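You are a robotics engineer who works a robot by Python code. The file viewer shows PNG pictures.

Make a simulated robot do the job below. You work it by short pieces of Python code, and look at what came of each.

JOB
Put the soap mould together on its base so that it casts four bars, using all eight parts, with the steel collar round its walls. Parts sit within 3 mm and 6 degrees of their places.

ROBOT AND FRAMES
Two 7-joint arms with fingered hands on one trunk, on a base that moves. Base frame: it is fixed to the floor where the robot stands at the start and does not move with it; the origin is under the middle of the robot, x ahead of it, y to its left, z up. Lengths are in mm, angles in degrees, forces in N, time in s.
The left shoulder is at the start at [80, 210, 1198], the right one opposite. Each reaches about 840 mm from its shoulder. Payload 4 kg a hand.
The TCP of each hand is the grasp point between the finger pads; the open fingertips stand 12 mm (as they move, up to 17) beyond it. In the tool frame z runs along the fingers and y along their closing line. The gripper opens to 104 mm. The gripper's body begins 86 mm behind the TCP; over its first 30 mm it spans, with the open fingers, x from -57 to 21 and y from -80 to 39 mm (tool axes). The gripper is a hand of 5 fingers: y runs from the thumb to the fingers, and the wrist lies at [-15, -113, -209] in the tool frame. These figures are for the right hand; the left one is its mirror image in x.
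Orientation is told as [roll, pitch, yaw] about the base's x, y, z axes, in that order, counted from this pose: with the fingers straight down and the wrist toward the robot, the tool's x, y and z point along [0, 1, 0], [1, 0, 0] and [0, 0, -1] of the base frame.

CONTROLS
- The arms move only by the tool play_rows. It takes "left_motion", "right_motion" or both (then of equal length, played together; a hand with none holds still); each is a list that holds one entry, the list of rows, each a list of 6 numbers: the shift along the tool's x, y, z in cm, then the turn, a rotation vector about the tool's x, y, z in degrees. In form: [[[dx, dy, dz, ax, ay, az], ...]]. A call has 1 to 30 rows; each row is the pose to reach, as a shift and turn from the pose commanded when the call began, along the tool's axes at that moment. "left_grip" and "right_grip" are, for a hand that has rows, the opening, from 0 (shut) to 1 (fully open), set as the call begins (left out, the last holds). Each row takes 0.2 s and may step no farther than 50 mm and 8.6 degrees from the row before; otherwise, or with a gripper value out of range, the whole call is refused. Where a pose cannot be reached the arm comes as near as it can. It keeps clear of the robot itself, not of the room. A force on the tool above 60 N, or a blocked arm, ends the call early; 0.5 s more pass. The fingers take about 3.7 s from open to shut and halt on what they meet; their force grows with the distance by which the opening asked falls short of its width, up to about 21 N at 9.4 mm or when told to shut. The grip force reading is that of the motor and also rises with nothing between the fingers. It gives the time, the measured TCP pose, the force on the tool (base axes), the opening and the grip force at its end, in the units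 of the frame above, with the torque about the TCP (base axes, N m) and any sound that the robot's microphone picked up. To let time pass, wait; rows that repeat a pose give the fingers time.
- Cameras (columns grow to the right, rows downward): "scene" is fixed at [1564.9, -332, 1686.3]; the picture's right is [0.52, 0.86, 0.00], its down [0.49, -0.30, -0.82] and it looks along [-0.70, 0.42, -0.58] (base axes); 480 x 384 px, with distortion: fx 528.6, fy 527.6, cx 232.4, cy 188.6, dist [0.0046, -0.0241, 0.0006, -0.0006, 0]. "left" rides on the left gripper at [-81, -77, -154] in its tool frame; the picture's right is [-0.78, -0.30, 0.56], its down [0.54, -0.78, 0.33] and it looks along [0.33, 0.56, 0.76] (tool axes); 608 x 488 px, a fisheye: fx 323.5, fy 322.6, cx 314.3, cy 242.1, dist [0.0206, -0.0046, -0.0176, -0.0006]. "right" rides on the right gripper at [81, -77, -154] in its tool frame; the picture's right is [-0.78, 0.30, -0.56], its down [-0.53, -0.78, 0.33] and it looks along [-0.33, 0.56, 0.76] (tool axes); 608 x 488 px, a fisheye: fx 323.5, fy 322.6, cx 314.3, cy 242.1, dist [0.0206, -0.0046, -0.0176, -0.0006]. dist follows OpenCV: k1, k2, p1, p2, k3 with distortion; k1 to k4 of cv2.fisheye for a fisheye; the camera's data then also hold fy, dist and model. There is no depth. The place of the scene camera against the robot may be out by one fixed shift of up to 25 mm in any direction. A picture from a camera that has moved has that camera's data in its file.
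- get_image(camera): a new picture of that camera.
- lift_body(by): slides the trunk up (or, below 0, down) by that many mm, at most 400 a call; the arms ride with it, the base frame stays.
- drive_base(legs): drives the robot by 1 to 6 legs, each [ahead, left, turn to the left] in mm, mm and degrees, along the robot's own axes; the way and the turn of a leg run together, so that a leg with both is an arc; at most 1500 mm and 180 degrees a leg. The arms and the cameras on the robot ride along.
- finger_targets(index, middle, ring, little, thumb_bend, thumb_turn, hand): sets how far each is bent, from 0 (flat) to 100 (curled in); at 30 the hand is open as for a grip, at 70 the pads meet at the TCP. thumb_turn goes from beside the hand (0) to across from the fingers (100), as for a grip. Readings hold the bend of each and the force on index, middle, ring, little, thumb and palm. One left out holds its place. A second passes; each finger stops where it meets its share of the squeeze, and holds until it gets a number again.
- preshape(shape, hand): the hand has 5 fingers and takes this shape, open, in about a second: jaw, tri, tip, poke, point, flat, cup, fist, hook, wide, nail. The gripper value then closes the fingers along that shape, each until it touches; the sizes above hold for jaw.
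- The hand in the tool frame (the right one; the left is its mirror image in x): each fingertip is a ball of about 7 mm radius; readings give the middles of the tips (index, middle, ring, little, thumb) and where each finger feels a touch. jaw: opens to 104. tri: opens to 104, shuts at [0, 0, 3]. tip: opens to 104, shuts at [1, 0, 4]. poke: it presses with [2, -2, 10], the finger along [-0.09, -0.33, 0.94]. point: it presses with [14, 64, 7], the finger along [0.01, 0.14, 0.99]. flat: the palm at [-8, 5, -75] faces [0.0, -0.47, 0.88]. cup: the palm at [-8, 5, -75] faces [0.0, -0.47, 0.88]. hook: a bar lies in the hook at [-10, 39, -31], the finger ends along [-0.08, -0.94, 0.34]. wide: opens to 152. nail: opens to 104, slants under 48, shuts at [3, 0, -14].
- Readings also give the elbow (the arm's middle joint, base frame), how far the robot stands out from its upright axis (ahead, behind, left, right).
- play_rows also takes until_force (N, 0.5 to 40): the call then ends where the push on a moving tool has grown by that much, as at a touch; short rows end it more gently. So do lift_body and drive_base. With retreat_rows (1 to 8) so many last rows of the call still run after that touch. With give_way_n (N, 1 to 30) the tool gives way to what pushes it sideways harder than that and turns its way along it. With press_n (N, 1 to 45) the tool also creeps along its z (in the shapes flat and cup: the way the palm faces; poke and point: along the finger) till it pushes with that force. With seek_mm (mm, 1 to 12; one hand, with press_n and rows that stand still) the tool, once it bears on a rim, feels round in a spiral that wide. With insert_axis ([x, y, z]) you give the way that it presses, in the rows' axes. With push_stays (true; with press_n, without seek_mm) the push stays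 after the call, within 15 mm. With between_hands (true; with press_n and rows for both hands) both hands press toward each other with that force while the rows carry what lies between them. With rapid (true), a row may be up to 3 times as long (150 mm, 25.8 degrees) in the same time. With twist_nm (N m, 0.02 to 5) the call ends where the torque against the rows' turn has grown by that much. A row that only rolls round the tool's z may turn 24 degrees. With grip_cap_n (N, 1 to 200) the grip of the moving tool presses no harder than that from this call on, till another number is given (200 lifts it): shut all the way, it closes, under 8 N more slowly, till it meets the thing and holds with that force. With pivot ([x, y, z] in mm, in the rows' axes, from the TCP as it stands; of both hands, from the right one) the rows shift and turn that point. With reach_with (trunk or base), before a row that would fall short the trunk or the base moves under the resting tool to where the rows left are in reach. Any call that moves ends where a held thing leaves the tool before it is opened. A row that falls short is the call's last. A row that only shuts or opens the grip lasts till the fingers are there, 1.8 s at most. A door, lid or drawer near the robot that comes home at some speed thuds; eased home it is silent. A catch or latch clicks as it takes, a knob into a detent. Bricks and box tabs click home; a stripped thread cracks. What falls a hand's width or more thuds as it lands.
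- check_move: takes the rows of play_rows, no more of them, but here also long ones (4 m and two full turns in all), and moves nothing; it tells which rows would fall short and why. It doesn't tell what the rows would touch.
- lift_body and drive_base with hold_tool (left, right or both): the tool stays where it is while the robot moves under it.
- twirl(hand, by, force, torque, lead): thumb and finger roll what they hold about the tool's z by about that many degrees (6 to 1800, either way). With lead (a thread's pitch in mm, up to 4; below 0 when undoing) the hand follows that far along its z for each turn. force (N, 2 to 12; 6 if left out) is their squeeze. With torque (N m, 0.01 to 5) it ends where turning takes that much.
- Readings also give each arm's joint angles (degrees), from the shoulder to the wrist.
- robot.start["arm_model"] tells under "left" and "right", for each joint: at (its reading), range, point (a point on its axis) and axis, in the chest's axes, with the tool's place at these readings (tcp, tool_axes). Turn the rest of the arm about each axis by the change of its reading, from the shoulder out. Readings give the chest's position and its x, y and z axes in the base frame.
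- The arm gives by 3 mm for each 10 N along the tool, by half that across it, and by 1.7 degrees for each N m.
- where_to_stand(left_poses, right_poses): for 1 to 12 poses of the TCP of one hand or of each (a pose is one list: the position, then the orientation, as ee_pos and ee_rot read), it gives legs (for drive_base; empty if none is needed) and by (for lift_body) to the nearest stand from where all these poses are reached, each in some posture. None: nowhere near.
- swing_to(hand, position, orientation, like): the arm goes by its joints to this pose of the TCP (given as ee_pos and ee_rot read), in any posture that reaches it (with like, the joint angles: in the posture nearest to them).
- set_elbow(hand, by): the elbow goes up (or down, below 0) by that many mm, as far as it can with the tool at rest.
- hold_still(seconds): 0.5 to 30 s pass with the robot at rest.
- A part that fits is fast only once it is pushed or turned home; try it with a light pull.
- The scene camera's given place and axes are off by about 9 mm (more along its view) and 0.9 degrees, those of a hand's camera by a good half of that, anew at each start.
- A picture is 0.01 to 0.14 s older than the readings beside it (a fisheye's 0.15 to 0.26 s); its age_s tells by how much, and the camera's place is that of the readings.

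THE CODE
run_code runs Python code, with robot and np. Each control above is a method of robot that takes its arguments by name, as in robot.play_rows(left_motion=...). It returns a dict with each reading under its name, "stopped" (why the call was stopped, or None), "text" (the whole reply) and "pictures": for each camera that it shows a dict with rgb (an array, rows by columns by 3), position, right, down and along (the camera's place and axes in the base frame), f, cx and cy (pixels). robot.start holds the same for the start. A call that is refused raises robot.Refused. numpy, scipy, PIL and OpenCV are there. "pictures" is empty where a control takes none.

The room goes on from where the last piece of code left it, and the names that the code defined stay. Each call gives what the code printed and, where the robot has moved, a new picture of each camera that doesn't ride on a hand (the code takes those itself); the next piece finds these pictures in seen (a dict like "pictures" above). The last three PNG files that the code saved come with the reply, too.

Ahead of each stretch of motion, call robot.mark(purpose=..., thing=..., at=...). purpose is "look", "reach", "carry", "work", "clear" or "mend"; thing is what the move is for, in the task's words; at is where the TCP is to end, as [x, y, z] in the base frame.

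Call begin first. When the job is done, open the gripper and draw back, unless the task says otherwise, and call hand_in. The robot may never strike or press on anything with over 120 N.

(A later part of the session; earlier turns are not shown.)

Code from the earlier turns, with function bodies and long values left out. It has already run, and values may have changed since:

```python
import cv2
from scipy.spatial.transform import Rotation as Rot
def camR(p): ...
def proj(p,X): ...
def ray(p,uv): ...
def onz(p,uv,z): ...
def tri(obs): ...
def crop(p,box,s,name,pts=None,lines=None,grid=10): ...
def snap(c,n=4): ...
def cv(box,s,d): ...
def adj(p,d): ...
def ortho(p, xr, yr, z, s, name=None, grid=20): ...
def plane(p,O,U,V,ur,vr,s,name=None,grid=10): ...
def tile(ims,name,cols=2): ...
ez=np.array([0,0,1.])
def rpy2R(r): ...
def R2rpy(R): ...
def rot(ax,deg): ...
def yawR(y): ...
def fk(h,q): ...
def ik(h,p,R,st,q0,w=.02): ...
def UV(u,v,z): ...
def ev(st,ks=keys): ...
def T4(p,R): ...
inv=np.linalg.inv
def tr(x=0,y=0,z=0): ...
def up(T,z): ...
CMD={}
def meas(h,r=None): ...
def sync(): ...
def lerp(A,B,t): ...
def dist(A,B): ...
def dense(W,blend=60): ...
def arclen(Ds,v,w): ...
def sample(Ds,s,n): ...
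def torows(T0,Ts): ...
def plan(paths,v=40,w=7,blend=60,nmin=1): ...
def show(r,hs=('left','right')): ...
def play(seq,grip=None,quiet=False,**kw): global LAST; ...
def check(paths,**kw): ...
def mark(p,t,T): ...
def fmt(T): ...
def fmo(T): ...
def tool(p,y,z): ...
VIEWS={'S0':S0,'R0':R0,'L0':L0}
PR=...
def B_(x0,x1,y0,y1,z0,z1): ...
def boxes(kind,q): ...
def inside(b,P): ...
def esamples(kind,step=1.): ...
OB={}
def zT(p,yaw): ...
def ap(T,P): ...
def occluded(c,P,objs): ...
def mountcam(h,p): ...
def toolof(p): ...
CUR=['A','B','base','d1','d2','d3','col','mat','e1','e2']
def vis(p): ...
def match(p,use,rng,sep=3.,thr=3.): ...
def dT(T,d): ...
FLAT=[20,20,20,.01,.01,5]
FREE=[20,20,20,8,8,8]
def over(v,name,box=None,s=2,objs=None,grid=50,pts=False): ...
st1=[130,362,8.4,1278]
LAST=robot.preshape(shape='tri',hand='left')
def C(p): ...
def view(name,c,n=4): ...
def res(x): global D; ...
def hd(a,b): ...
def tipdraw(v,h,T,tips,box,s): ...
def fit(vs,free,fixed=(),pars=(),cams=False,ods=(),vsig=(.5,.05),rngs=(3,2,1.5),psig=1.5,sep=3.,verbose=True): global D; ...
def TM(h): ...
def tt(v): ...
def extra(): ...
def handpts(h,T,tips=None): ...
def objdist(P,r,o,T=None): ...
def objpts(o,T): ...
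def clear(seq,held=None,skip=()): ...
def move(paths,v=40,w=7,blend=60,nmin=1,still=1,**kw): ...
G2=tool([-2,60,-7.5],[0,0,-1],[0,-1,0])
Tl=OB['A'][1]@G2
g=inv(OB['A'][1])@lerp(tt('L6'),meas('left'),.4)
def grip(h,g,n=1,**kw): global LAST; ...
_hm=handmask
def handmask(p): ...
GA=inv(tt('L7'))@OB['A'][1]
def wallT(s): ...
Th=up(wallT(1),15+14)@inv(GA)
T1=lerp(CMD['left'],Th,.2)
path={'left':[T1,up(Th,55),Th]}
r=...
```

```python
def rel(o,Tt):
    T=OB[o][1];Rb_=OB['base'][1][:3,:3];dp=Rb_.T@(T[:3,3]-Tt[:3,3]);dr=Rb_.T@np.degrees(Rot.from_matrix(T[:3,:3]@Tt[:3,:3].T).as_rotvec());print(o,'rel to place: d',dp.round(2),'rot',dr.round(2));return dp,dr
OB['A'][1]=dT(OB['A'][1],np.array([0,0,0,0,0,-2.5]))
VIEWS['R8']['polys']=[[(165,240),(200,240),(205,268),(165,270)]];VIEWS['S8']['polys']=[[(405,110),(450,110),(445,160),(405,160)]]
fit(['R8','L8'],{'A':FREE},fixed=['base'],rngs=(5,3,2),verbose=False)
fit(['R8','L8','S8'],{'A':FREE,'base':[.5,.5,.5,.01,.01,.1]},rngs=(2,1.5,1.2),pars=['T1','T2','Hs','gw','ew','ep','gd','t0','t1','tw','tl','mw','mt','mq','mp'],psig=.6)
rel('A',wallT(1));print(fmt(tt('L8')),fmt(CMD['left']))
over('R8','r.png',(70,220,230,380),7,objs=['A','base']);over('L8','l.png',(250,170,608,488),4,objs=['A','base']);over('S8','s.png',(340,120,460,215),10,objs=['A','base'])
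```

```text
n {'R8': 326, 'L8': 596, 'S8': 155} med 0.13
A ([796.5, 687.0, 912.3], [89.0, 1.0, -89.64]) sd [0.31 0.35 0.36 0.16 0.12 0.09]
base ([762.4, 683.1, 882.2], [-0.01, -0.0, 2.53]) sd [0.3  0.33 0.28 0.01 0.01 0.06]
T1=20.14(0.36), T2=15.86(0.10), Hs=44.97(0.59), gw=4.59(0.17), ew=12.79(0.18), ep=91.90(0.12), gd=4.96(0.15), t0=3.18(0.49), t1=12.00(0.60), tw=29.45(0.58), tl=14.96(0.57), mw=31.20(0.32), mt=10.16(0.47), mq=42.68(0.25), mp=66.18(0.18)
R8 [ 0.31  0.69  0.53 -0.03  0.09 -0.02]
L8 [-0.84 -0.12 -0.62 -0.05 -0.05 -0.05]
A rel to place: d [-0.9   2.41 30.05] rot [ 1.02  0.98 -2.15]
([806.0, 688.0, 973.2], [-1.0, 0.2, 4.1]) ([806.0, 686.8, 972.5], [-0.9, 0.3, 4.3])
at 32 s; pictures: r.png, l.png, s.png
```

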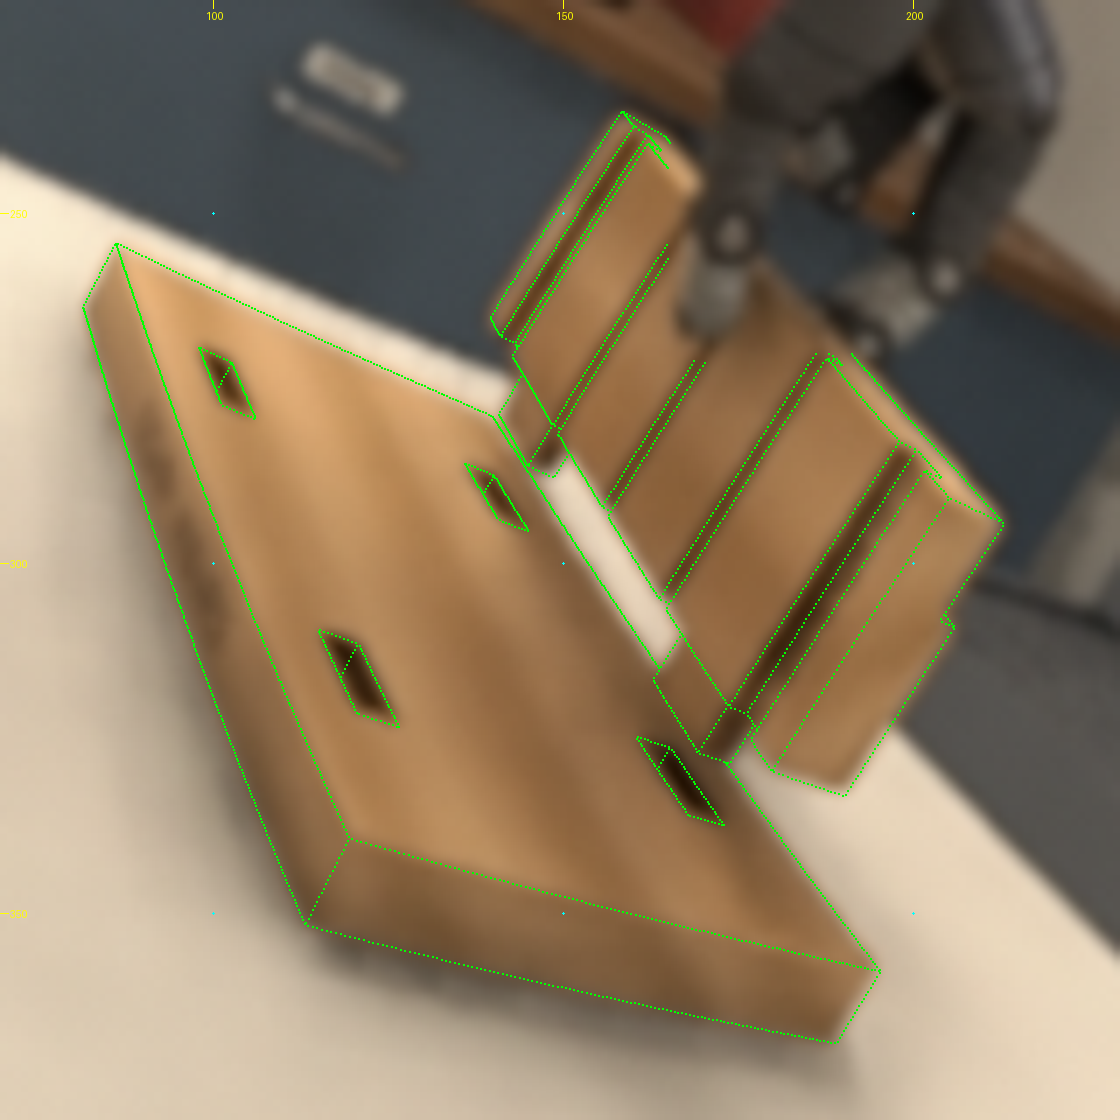

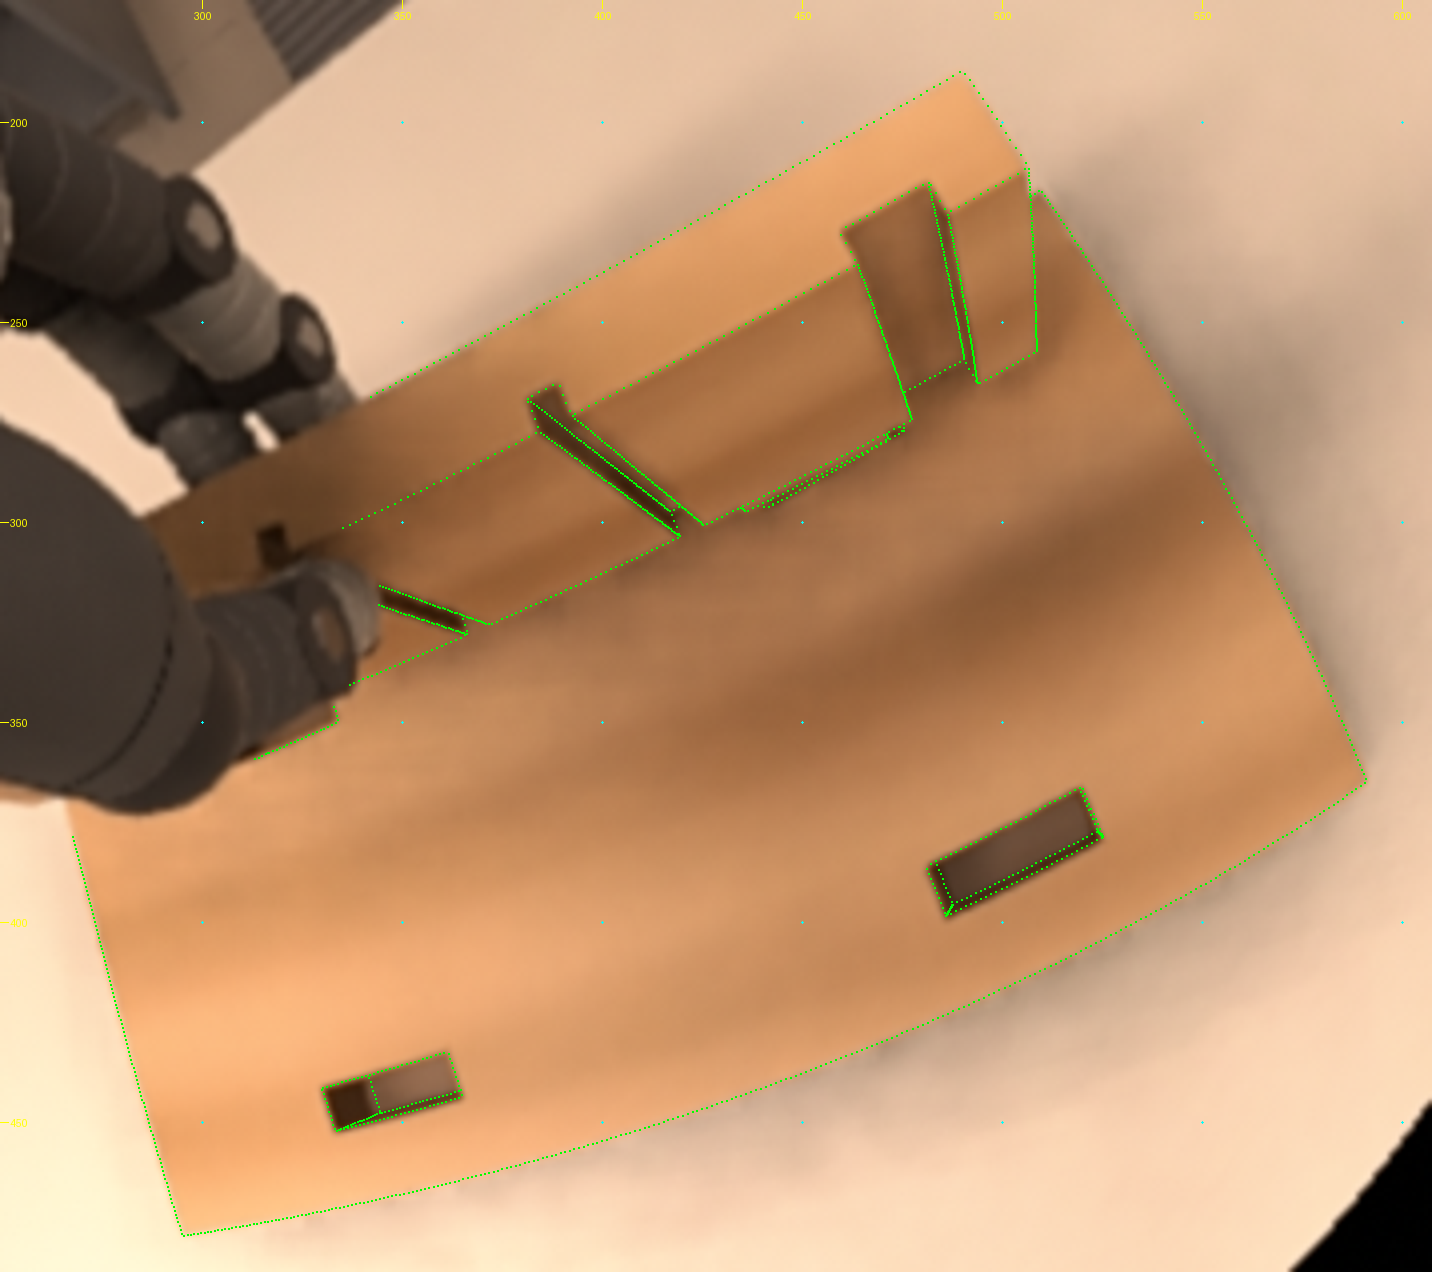

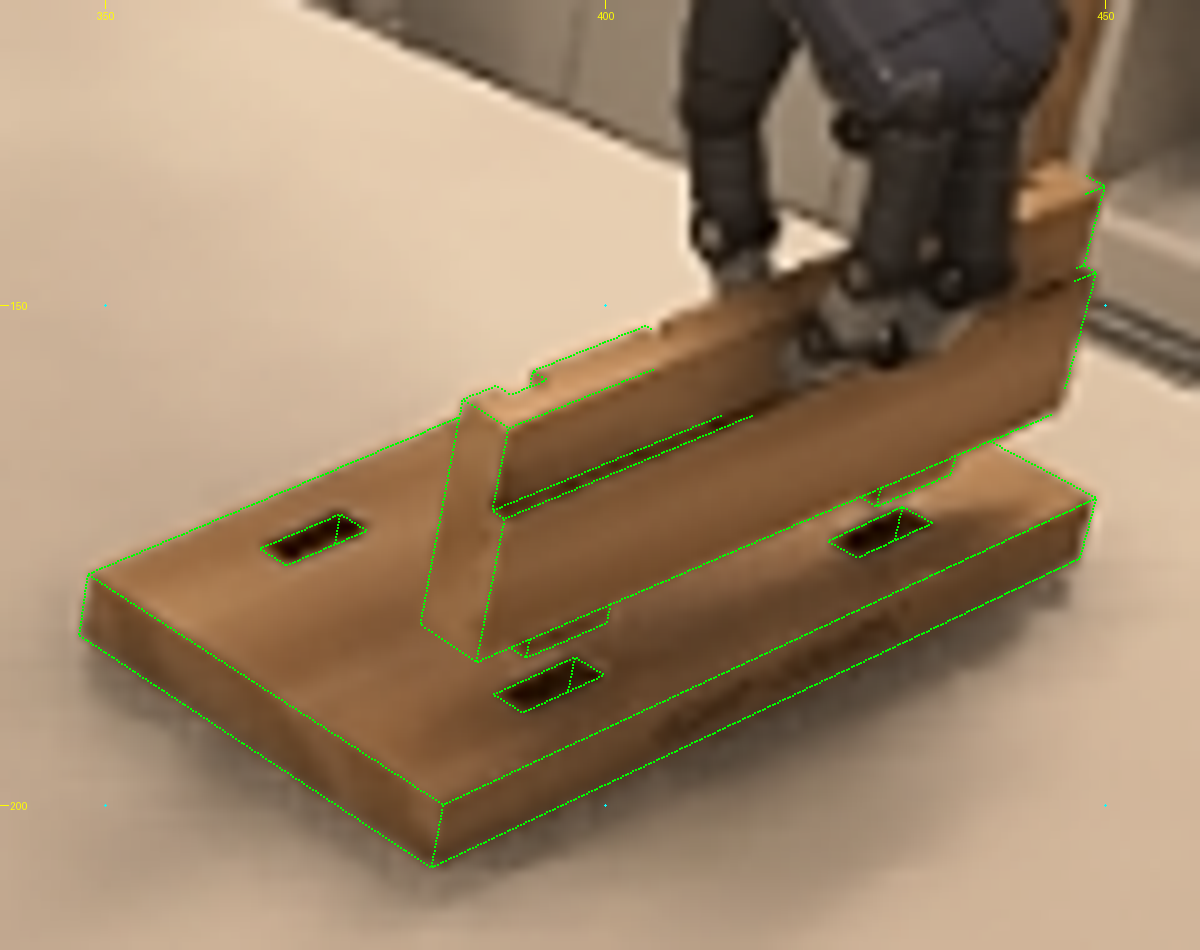

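```python
PR.update(T2=16,T1=20,t0=3.2,t1=12.8,tw=30,tl=15,mp=66,mq=43,mt=10.6,mw=31.2,gd=5,ep=92,ew=12.8,gw=4.7,Hs=45)
def correct(h,o,Tt): return Tt@inv(OB[o][1])@CMD[h]
def carry(h,o,Tt,**kw):
    T0=CMD[h].copy();W=[correct(h,o,T) for T in (Tt if isinstance(Tt,list) else [Tt])];r=move({h:W},**kw);OB[o][1]=CMD[h]@inv(T0)@OB[o][1];return r
def capsmask(v,h,T,tips):
    p=VIEWS[v];q=C(p);P,r=handpts(h,T,tips);uv=proj(q,P);d=np.linalg.norm(P-q['position'],axis=1);t=np.linspace(0,6.28,12)
    p.setdefault('polys',[]).extend([np.c_[u[0]+rr*np.cos(t),u[1]+rr*np.sin(t)] for u,rr in zip(uv,(r+4)/d*q['f']+1) if np.abs(u).max()<1000])
NV=[10]
def look(cams=('right','left','scene')):
    NV[0]+=1;out=[]
    for c in cams:
        v=c[0].upper()+str(NV[0]);view(v,c,6 if c=='scene' else 3);out.append(v)
        for h in('left','right'):
            if h!=c: capsmask(v,h,meas(h),LAST[h+'_fingertips'])
    return out
def autobox(v,objs,m=12):
    p=VIEWS[v];uv=np.vstack([proj(C(p),objpts(o,OB[o][1])) for o in objs]);H_,W_=p['rgb'].shape[:2]
    return (int(max(0,uv[:,0].min()-m)),int(max(0,uv[:,1].min()-m)),int(min(W_,uv[:,0].max()+m)),int(min(H_,uv[:,1].max()+m)))
def overs(vl,objs,size=1100,draw=None):
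    for v in vl:
        b=autobox(v,objs)
        if b[2]-b[0]>5 and b[3]-b[1]>5: over(v,v[0].lower()+'.png',b,int(np.clip(size/max(b[2]-b[0],b[3]-b[1]),2,8)),objs=draw or objs)
r=carry('left','A',up(wallT(1),18),v=6,w=1.5,still=2)
vl=look();fit(vl,{'A':FREE},fixed=['base'],rngs=(5,3,2,1.2));rel('A',wallT(1));overs(vl[:2],['A','base'])
```

```text
t 33.0 stopped: None {'left_mean force': [-0.19, 0.36, 0.26], 'left_touch': [[-9.0, 6.7, 3.9], [8.0, 7.4, 2.9], None, None, [0.0, -7.9, 3.3]], 'right_mean force': [-0.38, -0.1, 0.08], "left joints allow a turn about the tool's z of": [50.0, -70.0]}
left pos [804.8, 685.6, 962.1] rot [-1.9, -0.7, 6.6] F [-0.1, -0.3, 0.1] M [0.0, -0.02, 0.02] w 11.7 ff [6.4, 7.0, 0.0, 0.1, 13.5, 0.0] 
   tips [[-9.7, 11.7, 3.2], [7.5, 13.7, 2.7], [24.7, -4.3, -64.1], [38.4, -5.2, -70.9], [-1.1, -13.1, 1.6]] 
   q [29.1, 78.4, -92.1, 48.7, 68.5, -44.8, 26.1] elbow [398.9, 773.0, 1217.3]
n {'R11': 283, 'L11': 614, 'S11': 164} med 0.17
A ([797.8, 684.7, 900.9], [90.06, 0.12, -87.17]) sd [0.13 0.17 0.24 0.15 0.12 0.08]
R11 [ 1.11  0.94  0.3  -0.03  0.08 -0.02]
L11 [-1.37 -0.83  1.3   0.18  0.05  0.18]
A rel to place: d [ 0.38 -0.02 18.66] rot [ 0.13 -0.06  0.3 ]
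at 33 s; pictures: scene, r.png, l.png
```

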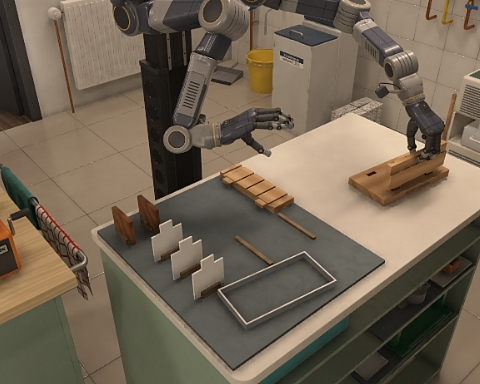

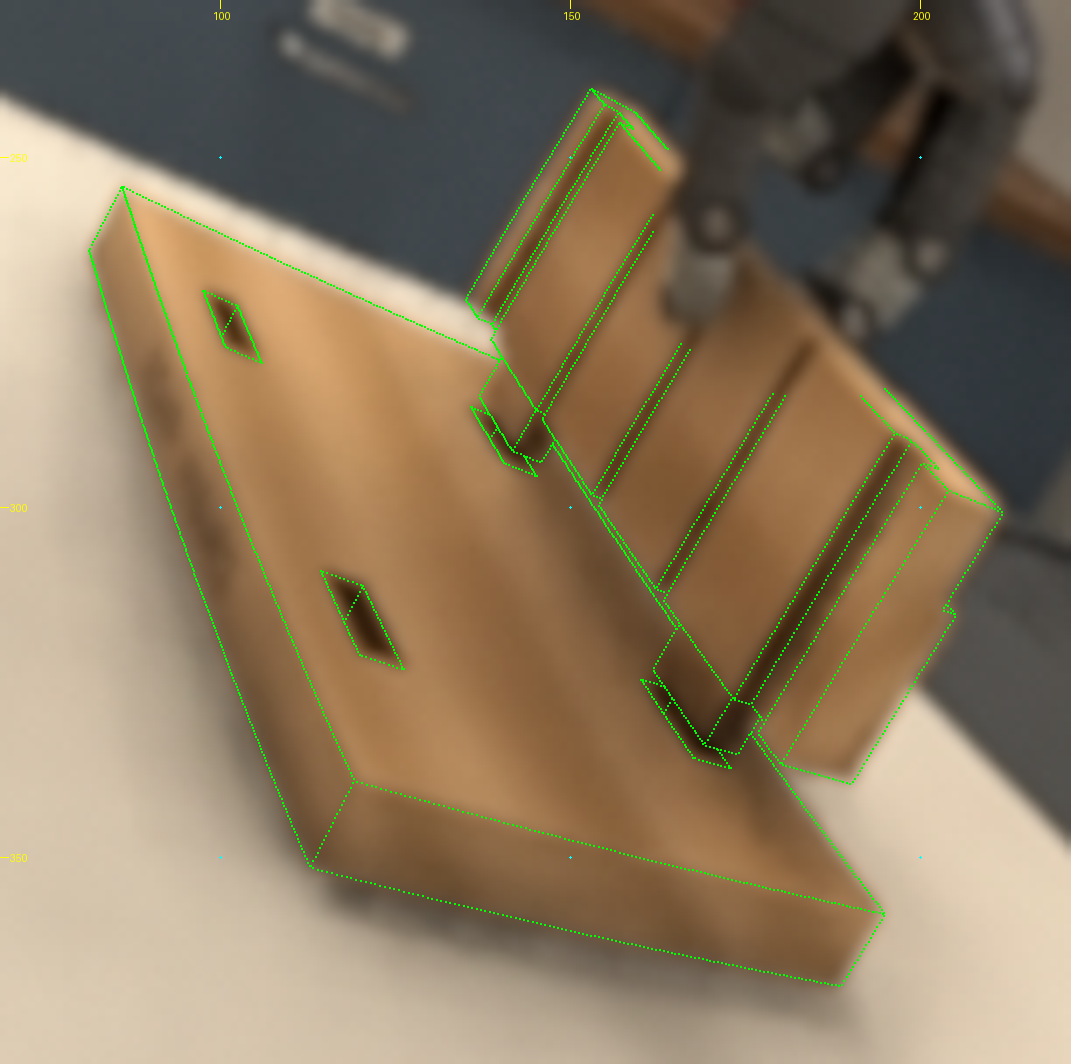

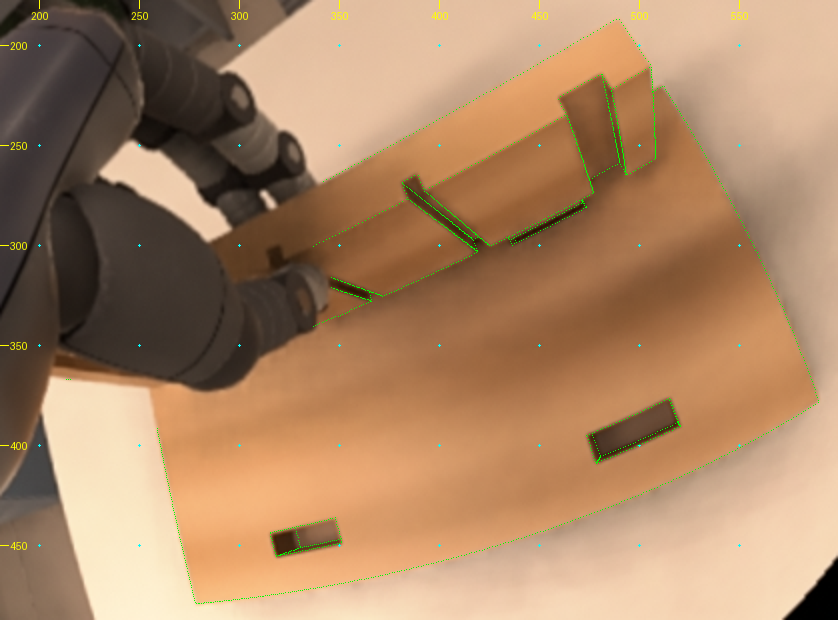

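```python
r=carry('left','A',[up(wallT(1),16.5),up(wallT(1),-1.5)],v=3,w=1,blend=1,still=2,until_force=5)
vl=look();fit(vl,{'A':FREE},fixed=['base'],rngs=(5,3,2,1.2));rel('A',wallT(1));overs(vl[:2],['A','base'])
```

```text
t 35.4 stopped: None {'left_mean force': [0.93, 0.96, 0.83], 'left_touch': [[-8.5, 6.9, 4.0], [9.2, 7.9, 3.2], None, None, [0.1, -8.4, 2.6]], 'right_mean force': [0.05, 0.0, 0.23], "left joints allow a turn about the tool's z of": [40.0, -70.0]}
left pos [803.8, 685.9, 945.1] rot [-1.9, -0.6, 6.1] F [0.2, 1.0, 1.3] M [-0.01, 0.0, -0.02] w 12.1 ff [7.0, 7.4, 0.1, 0.1, 14.0, 0.0] 
   tips [[-7.2, 12.1, 3.6], [7.5, 13.7, 2.7], [24.7, -4.3, -64.1], [38.4, -5.2, -70.9], [-0.3, -13.0, 2.6]] 
   q [28.5, 76.2, -92.0, 46.8, 68.0, -43.0, 24.4] elbow [396.3, 771.8, 1206.7]
n {'R12': 293, 'L12': 615, 'S12': 205} med 0.16
A ([797.8, 684.6, 882.7], [90.98, -0.01, -87.23]) sd [0.13 0.15 0.21 0.14 0.13 0.09]
R12 [ 0.43  0.55  0.7  -0.03  0.08 -0.03]
L12 [-0.15 -1.03  0.26  0.02 -0.04 -0.04]
A rel to place: d [ 0.42 -0.07  0.45] rot [ 0.   -0.98  0.24]
at 35 s; pictures: scene, r.png, l.png
```

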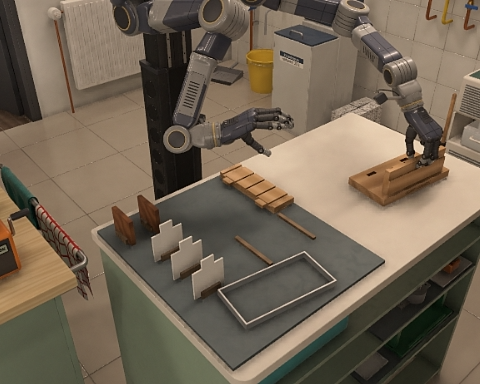

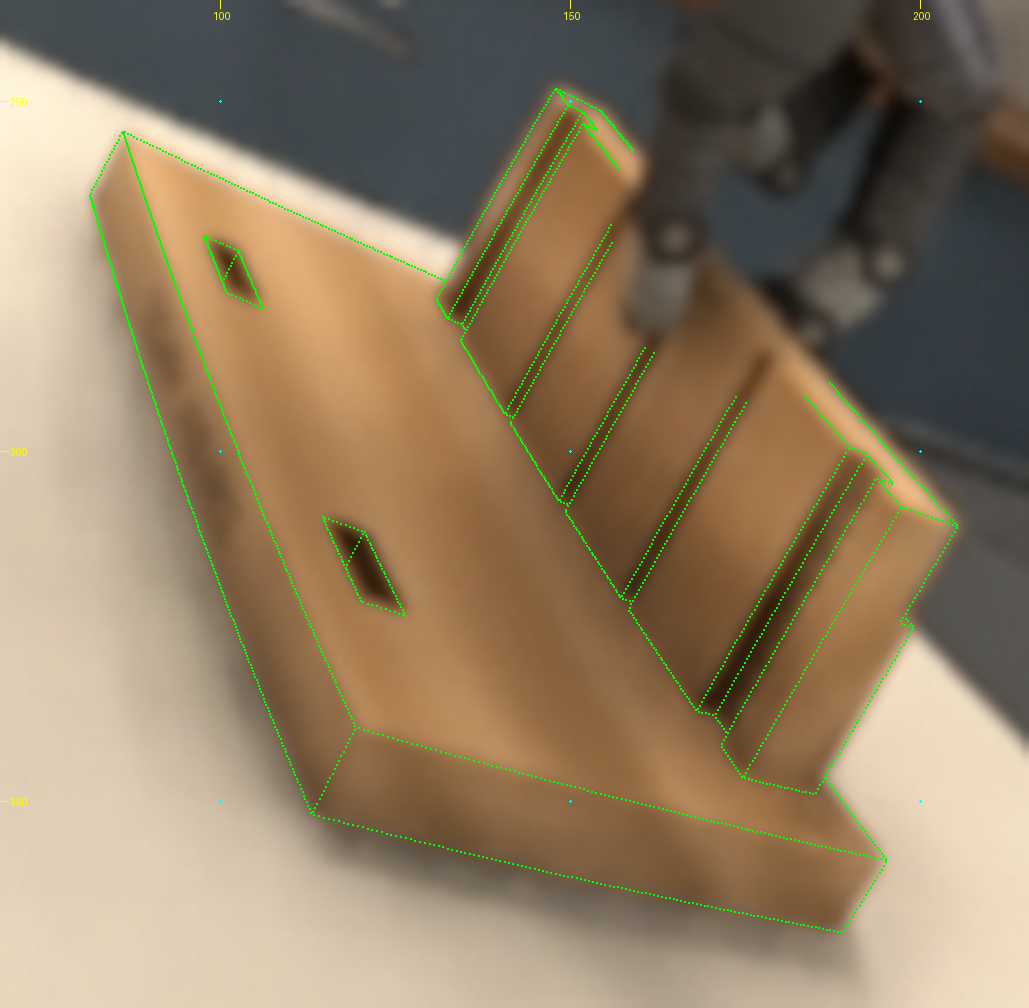

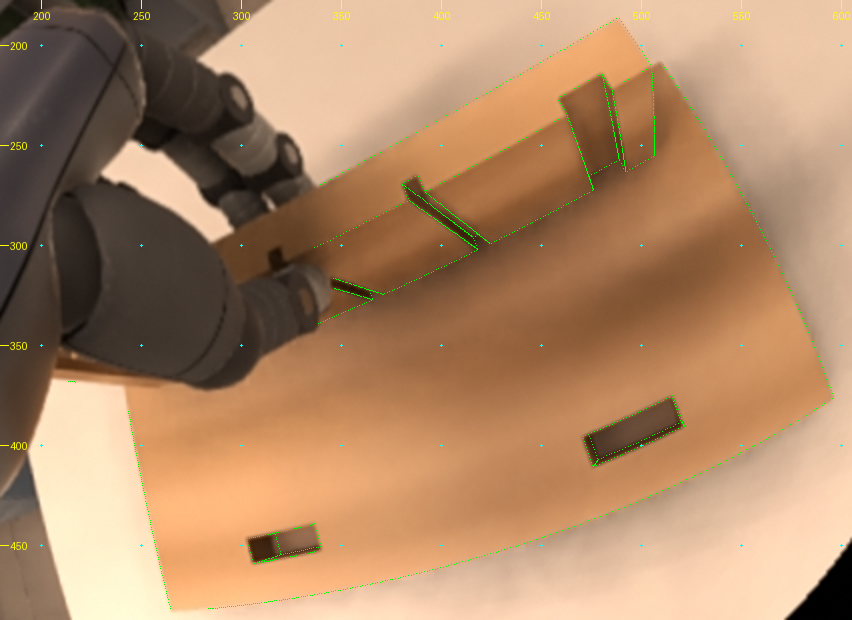

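```python
mark('work','first side wall',CMD['left'])
r=move({'left':[tr(.9,0,-2)@CMD['left']]},v=2,still=1)
mark('clear','first side wall',up(CMD['left'],60))
r=grip('left',.36)
OB['A'][1]=wallT(1)
G1b=tool([31,35,-4.5],[0,-1,0],[0,0,-1])@T4([0,0,0],rot([0,1,0],-12));G2b=tool([-6,60,-8],[0,0,1],[0,-1,0])
print('H1 wrist in wall',ap(G1b,np.array([0,0,-100.])))
W2=T4([700,470,1000],rot(ez,-125-90)@rot([1,0,0],40))
Lh=up(OB['B'][1]@G1b,50);Rw=W2@G2b;Rw[:3,3]=[615,190,1090]
print(fmt(Lh),fmt(W2@G1b),fmt(W2@G2b))
ev(st1,{k:(h,T[:3,3],T[:3,:3]) for k,h,T in(('Lh','left',Lh),('Rw','right',Rw),('L','left',W2@G1b),('R','right',W2@G2b))})
L1=up(CMD['left'],65);L2=lerp(L1,up(Lh,60),.7)
path={'left':[L1,L2,Lh],'right':[Rw]};clear(plan(path));r=check(path)
r=robot.check_move(right_motion=[torows(CMD['right'],[Rw,Rw,Rw,Rw,W2@G2b@tr(0,0,-80),W2@G2b])],left_motion=[torows(CMD['left'],[L1,Lh,OB['B'][1]@G1b,W2@G1b,W2@G1b,W2@G1b])]);print(r['text'])
```

```text
resync left [5.5 0.3]
t 36.4 stopped: None {'left_touch': [[-8.7, 6.9, 5.2], [9.9, 8.6, 2.7], None, None, [0.2, -7.5, 2.0]], "left joints allow a turn about the tool's z of": [40.0, -70.0]}
left pos [804.8, 685.2, 943.7] rot [-1.9, -0.7, 6.0] F [-1.2, 1.8, 3.8] M [-0.03, 0.02, -0.1] w 12.0 ff [9.0, 9.9, 0.0, 0.0, 21.1, 0.1] 
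   tips [[-9.5, 12.0, 4.1], [9.5, 13.2, 3.2], [24.7, -4.3, -64.1], [38.4, -5.2, -70.9], [0.7, -13.7, 1.9]] 
   q [28.1, 76.1, -91.8, 46.0, 68.3, -42.9, 23.8] elbow [395.9, 769.0, 1208.4]
t 38.6 stopped: None {'left_mean force': [-0.34, 0.23, 0.91], 'right_mean force': [-0.07, 0.13, -0.01], "left joints allow a turn about the tool's z of": [40.0, -70.0]}
left pos [805.7, 686.7, 941.6] rot [-1.9, -0.6, 6.1] F [0.3, 0.1, 1.1] M [-0.02, 0.01, 0.03] w 39.2 ff [0.0, 0.0, 0.0, 0.0, 0.1, 0.0] 
   tips [[-8.3, 25.4, 3.5], [9.3, 24.5, 2.8], [25.1, -6.3, -54.9], [36.3, -8.1, -62.2], [-0.6, -26.3, 2.6]] 
   q [28.1, 75.9, -91.9, 45.9, 68.1, -42.6, 23.9] elbow [398.8, 768.6, 1206.2]
H1 wrist in wall [51.79116908 35.         93.31476007]
([634.0, 315.4, 934.3], [-11.9, -0.1, -81.4]) ([657.6, 463.4, 1019.1], [-12.0, 40.0, 55.0]) ([675.6, 424.7, 1032.4], [-0.0, -50.0, 55.0])
stand [ 130.  362.    8. 1278.]
Lh    l [ -4.  61. -60.  47.  85. -73. -49.] 0 0 elbow [ 435.  619. 1125.] d 534
Rw    r [ 33.  13.  11. 104.  85. -93. -63.] 0 0 elbow [289. 147. 982.] d 337
L     l [ 22.  79. -82.  73.  79. -85. 104.] 0 0 elbow [ 424.  745. 1220.] d 458
R     r [-29.  12.  31.  95.  67. -52. -68.] 0 0 elbow [271. 201. 981.] d 375
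clear 16 {'left-A': (8.4, 0), 'left-B': (33.8, 15)}
16 rows: every row is in reach
left fingertips at the last pose, as now bent (base frame): [[630.0, 290.0, 931.0], [647.0, 293.0, 928.0], [670.0, 329.0, 981.0], [682.0, 332.0, 986.0], [631.0, 343.0, 930.0]]
right fingertips at the last pose, as now bent (base frame): [[629.0, 222.0, 1125.0], [643.0, 211.0, 1124.0], [656.0, 200.0, 1127.0], [660.0, 182.0, 1137.0], [598.0, 166.0, 1051.0]]
every row is in reach
left fingertips at the last pose, as now bent (base frame): [[677.0, 474.0, 999.0], [661.0, 482.0, 997.0], [644.0, 506.0, 1059.0], [635.0, 515.0, 1063.0], [646.0, 446.0, 1032.0]]
right fingertips at the last pose, as now bent (base frame): [[689.0, 457.0, 1067.0], [702.0, 446.0, 1067.0], [715.0, 435.0, 1069.0], [720.0, 417.0, 1080.0], [657.0, 401.0, 993.0]]
at 39 s; pictures: scene
```

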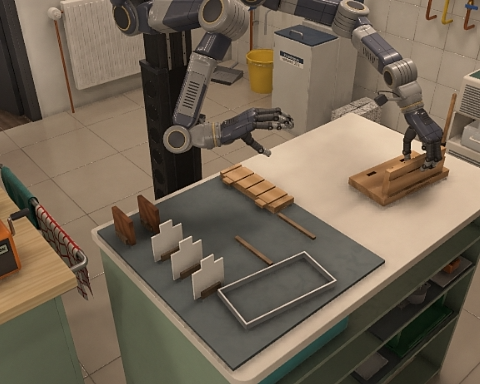

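```python
CMD['left']=meas('left')
mark('reach','second side wall',OB['B'][1]@G1b)
L1=up(CMD['left'],65);L2=lerp(L1,up(Lh,60),.7)
r=move({'left':[L1,L2,Lh],'right':[Rw]},grip={'left':.81},still=2)
vl=look();fit(vl,{'A':FREE,'B':FLAT},fixed=[o for o in CUR if o not in'AB'],rngs=(3,2,1.2));rel('A',wallT(1));over(vl[1],'l.png');over(vl[0],'r.png')
print(fmt(tt(vl[1])),fmt(CMD['left']))
```

```text
t 43.0 stopped: None {'left_mean force': [-0.24, -0.06, -0.2], 'right_mean force': [0.04, -0.2, 0.1], "left joints allow a turn about the tool's z of": [30.0, -130.0], "right joints allow a turn about the tool's z of": [40.0, -10.0]}
left pos [634.2, 314.1, 933.4] rot [-12.3, -0.5, -81.2] F [0.0, 1.1, -0.4] M [0.03, 0.01, 0.02] w 82.8 ff [0.0, 0.0, 0.1, 0.0, 0.1, 0.1] 
   tips [[-9.0, 48.6, 4.2], [9.1, 49.6, 4.3], [25.1, -6.3, -54.9], [36.3, -8.1, -62.2], [0.4, -50.8, 3.1]] 
   q [-0.5, 68.8, -79.6, 46.9, 103.8, -64.8, -49.3] elbow [449.1, 638.4, 1164.4]
right pos [615.0, 190.2, 1092.1] rot [-0.4, -50.2, 55.6] F [0.8, -0.7, -0.1] M [-0.03, -0.02, -0.01] w 83.5 ff [0.0, 0.0, 0.0, 0.1, 0.0, 0.0] 
   tips [[5.7, 48.4, 3.6], [-10.5, 47.2, 4.2], [-27.6, 48.6, 1.6], [-42.3, 48.6, -14.6], [0.2, -48.2, 3.0]] 
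   q [12.8, 108.6, 144.5, 104.1, -65.9, -115.8, -160.8] elbow [515.9, 153.3, 1387.7]
n {'R13': 477, 'L13': 677, 'S13': 533} med 0.14
A ([798.2, 684.4, 883.0], [90.49, -0.02, -87.33]) sd [0.63 1.22 0.37 0.36 0.57 0.3 ]
B ([608.5, 275.2, 889.2], [-0.13, -0.06, 8.64]) sd [0.22 0.25 0.22 0.01 0.01 0.07]
R13 [ 0.55  0.53 -0.66 -0.    0.01 -0.08]
L13 [-2.22 -0.6  -1.32  0.11 -0.06  0.03]
A rel to place: d [ 0.82 -0.33  0.76] rot [-0.01 -0.48  0.15]
([633.7, 315.1, 935.9], [-12.2, -0.5, -81.3]) ([634.0, 315.4, 934.3], [-11.9, -0.1, -81.4])
at 43 s; pictures: scene, l.png, r.png
```

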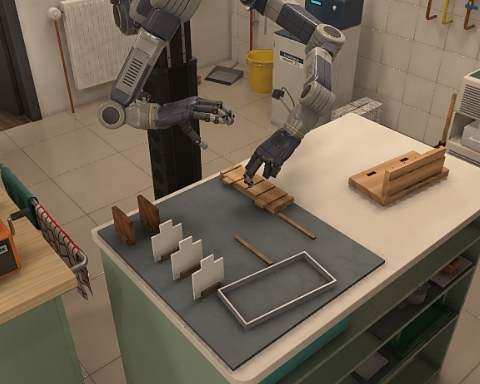

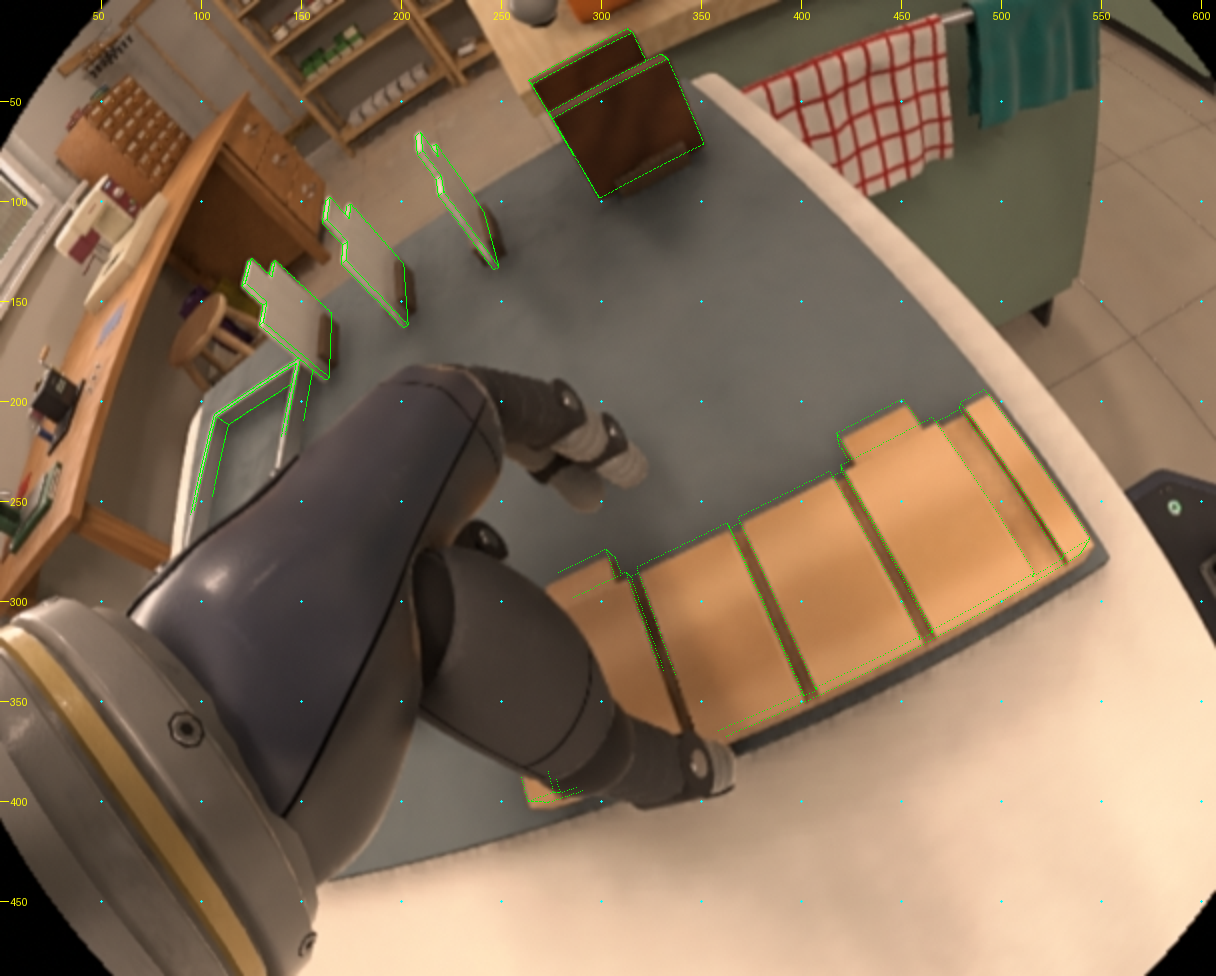

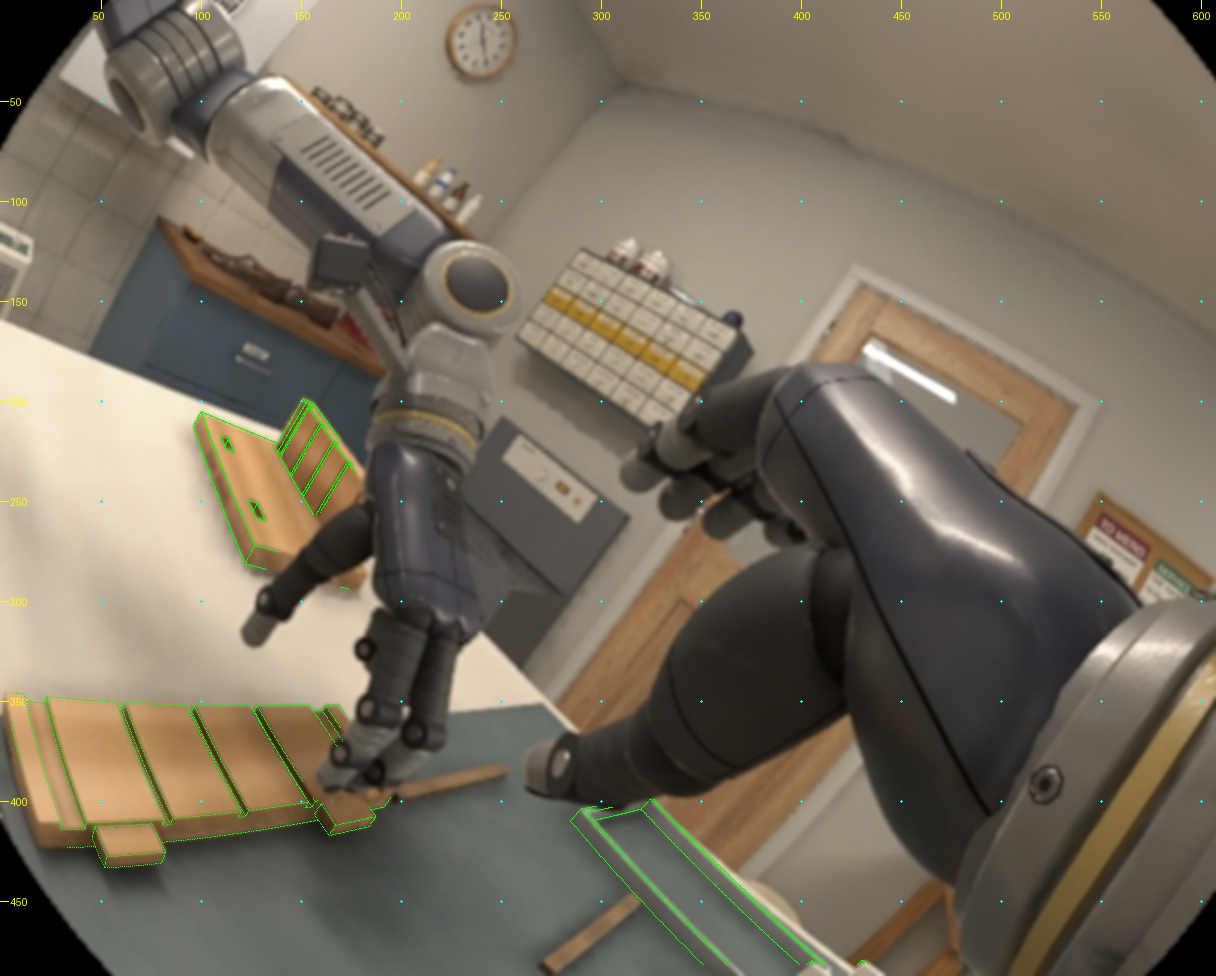

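```python
OB['B0']=['wall',OB['B'][1].copy()]
for v in VIEWS: VIEWS[v]['objs']=[('B0' if o=='B' else o) for o in VIEWS[v]['objs']]
Tg=up(CMD['left'],-50.7)
r=move({'left':[Tg]},v=14,still=0)
if not r['stopped'] and max(r['left_finger forces'])<2: r=grip('left',0,2)
vl=look(('right','left'));fit(vl,{'B':FREE},fixed=[o for o in CUR if o not in'B'],rngs=(5,3,2,1.2));overs(vl,['B'])
GB=inv(tt(vl[1]))@OB['B'][1];print(fmo(inv(GB)@inv(G1b)),inv(GB)[:3,3].round(1));print(ap(inv(GB),np.array(LAST['left_fingertips'])).round(1))
T2=W2@inv(GB);T1=up(CMD['left'],70);Tm=lerp(T1,T2,.35);Tm[:3,3]=[635,420,1020]
path={'left':[T1,Tm,T2]};clear(plan(path,v=28,w=7),('left','B',GB));r=check(path,v=28,w=7)
```

```text
t 44.6 stopped: None {"left joints allow a turn about the tool's z of": [20.0, -130.0]}
left pos [633.7, 313.8, 884.3] rot [-12.3, -0.5, -81.2] F [-0.6, 0.1, 0.6] M [0.05, 0.02, -0.01] w 82.8 ff [0.0, 0.0, 0.0, 0.0, 0.1, 0.1] 
   tips [[-9.0, 48.6, 4.2], [9.1, 49.6, 4.3], [25.1, -6.3, -54.9], [36.3, -8.1, -62.2], [0.4, -50.8, 3.1]] 
   q [-3.4, 64.1, -78.1, 40.1, 102.9, -62.5, -55.8] elbow [441.2, 621.3, 1142.7]
t 46.3 stopped: None {'left_mean force': [0.23, -0.09, -0.02], 'left_touch': [[-9.0, 34.0, 4.2], [9.1, 33.7, 4.5], None, None, [-0.6, -36.1, 2.8]], 'right_mean force': [0.05, 0.23, 0.0], "left joints allow a turn about the tool's z of": [20.0, -130.0]}
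left pos [633.8, 314.0, 884.7] rot [-12.2, -0.4, -81.1] F [0.7, 0.6, 0.7] M [0.05, -0.02, 0.05] w 62.2 ff [10.8, 9.8, 0.1, 0.1, 20.8, 0.0] 
   tips [[-9.0, 38.1, 3.6], [8.6, 38.4, 4.0], [25.0, -7.1, -61.1], [35.7, -7.1, -66.8], [0.3, -40.6, 3.0]] 
   q [-3.3, 64.1, -78.1, 40.2, 102.9, -62.5, -55.6] elbow [440.8, 622.1, 1144.5]
n {'R14': 394, 'L14': 964} med 0.14
B ([608.9, 277.0, 888.0], [-0.04, -0.0, 8.63]) sd [0.22 0.27 0.24 0.12 0.08 0.05]
R14 [-0.45  0.39  0.21 -0.01  0.03 -0.06]
L14 [-1.08 -0.1  -0.49 -0.01 -0.01  0.05]
([0.7, -0.8, 1.5], [-0.47, 0.23, 0.03]) [31.7 34.1 -3.4]
[[22.1 -4.  -4.7]
 [39.2 -4.3 -8.8]
 [69.  41.7 51. ]
 [80.7 41.7 54.3]
 [31.3 74.7 -6.7]]
clear 24 {'left-table': (12.2, 0), 'held-table': (7.2, 0)}
24 rows: every row is in reach
left fingertips at the last pose, as now bent (base frame): [[682.0, 482.0, 993.0], [666.0, 491.0, 990.0], [644.0, 510.0, 1065.0], [635.0, 519.0, 1068.0], [639.0, 438.0, 1043.0]]
at 46 s; pictures: scene, r.png, l.png
```

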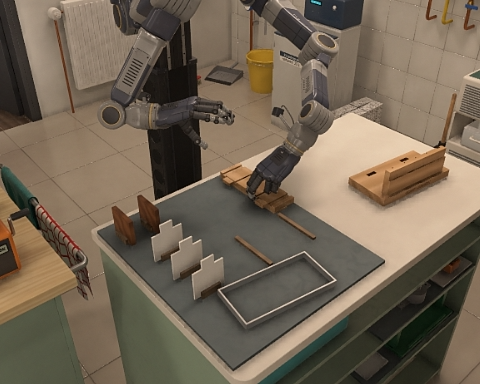

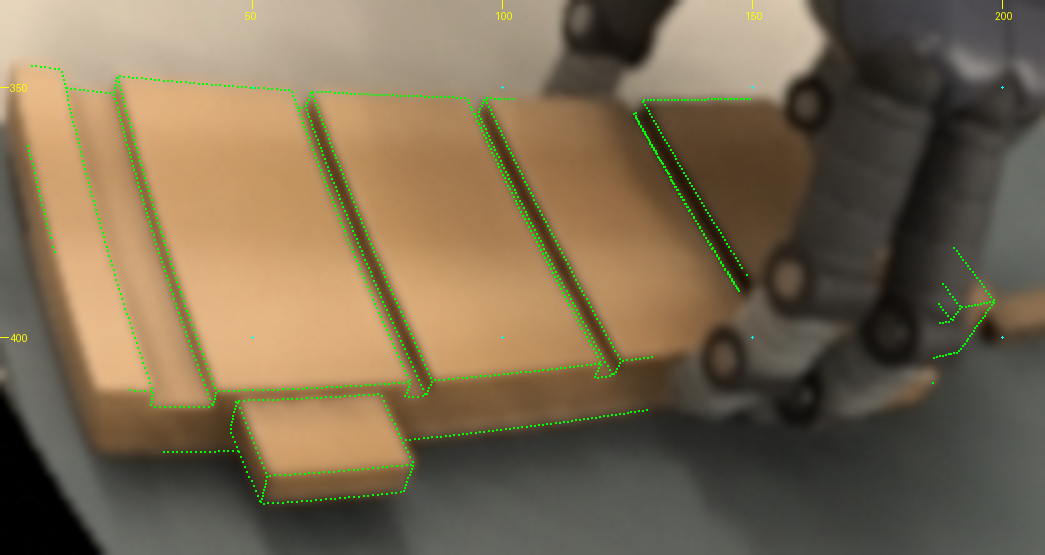

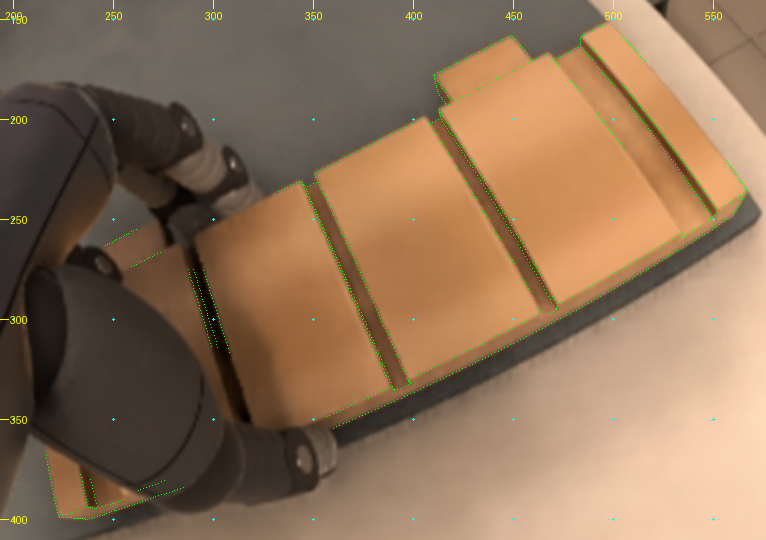

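```python
mark('carry','second side wall',T2)
seq=plan(path,v=28,w=7)['left']
r=play({'left':seq[:4]},quiet=True);OB['B'][1]=CMD['left']@GB
vl=look(('left',));fit(vl,{'B':FREE},rngs=(8,5,3,2),vsig=None,verbose=False);g=inv(tt(vl[0]))@OB['B'][1];print(dist(g,GB),sum(len(m[1]) for m in VIEWS[vl[0]]['M']))
if dist(g,GB)[1]<4:
    r=play({'left':seq[4:]+seq[-1:]});OB['B'][1]=CMD['left']@g
    vl=look();fit(vl,{'B':FREE},fixed=['base','A'],rngs=(8,5,3,2,1.2));g=inv(tt(vl[1]))@OB['B'][1];print(dist(g,GB))
for v in vl[:2]: over(v,v[0].lower()+'.png',objs=['B','A','base'])
```

```text
(np.float64(2.244577199065068), np.float64(3.083257270261999)) 569
t 52.0 stopped: None {'left_touch': [[-9.1, 34.8, 4.5], [8.5, 34.4, 3.4], None, None, [-0.2, -35.1, 3.3]], "left joints allow a turn about the tool's z of": [170.0, -70.0]}
left pos [658.0, 466.3, 1019.3] rot [-11.9, 39.6, 55.1] F [-0.4, 0.3, -1.6] M [0.04, 0.1, 0.0] w 60.6 ff [11.9, 10.5, 0.0, 0.0, 21.1, 0.0] 
   tips [[-9.7, 39.0, 4.5], [8.6, 38.4, 4.0], [25.2, -5.1, -65.0], [37.0, -6.4, -71.0], [0.3, -40.6, 3.0]] 
   q [22.5, 88.8, -93.9, 73.6, 90.5, -76.0, 105.3] elbow [422.4, 749.9, 1269.8]
n {'R16': 380, 'L16': 1092, 'S16': 270} med 0.18
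B ([700.6, 469.3, 996.9], [40.92, -2.31, 142.65]) sd [0.18 0.15 0.24 0.12 0.1  0.06]
R16 [-0.81  0.87  0.41  0.02  0.03 -0.03]
L16 [ 1.62 -0.34 -1.81 -0.07  0.14  0.24]
(np.float64(2.3429009905747242), np.float64(3.2177560320014065))
at 52 s; pictures: scene, r.png, l.png
```

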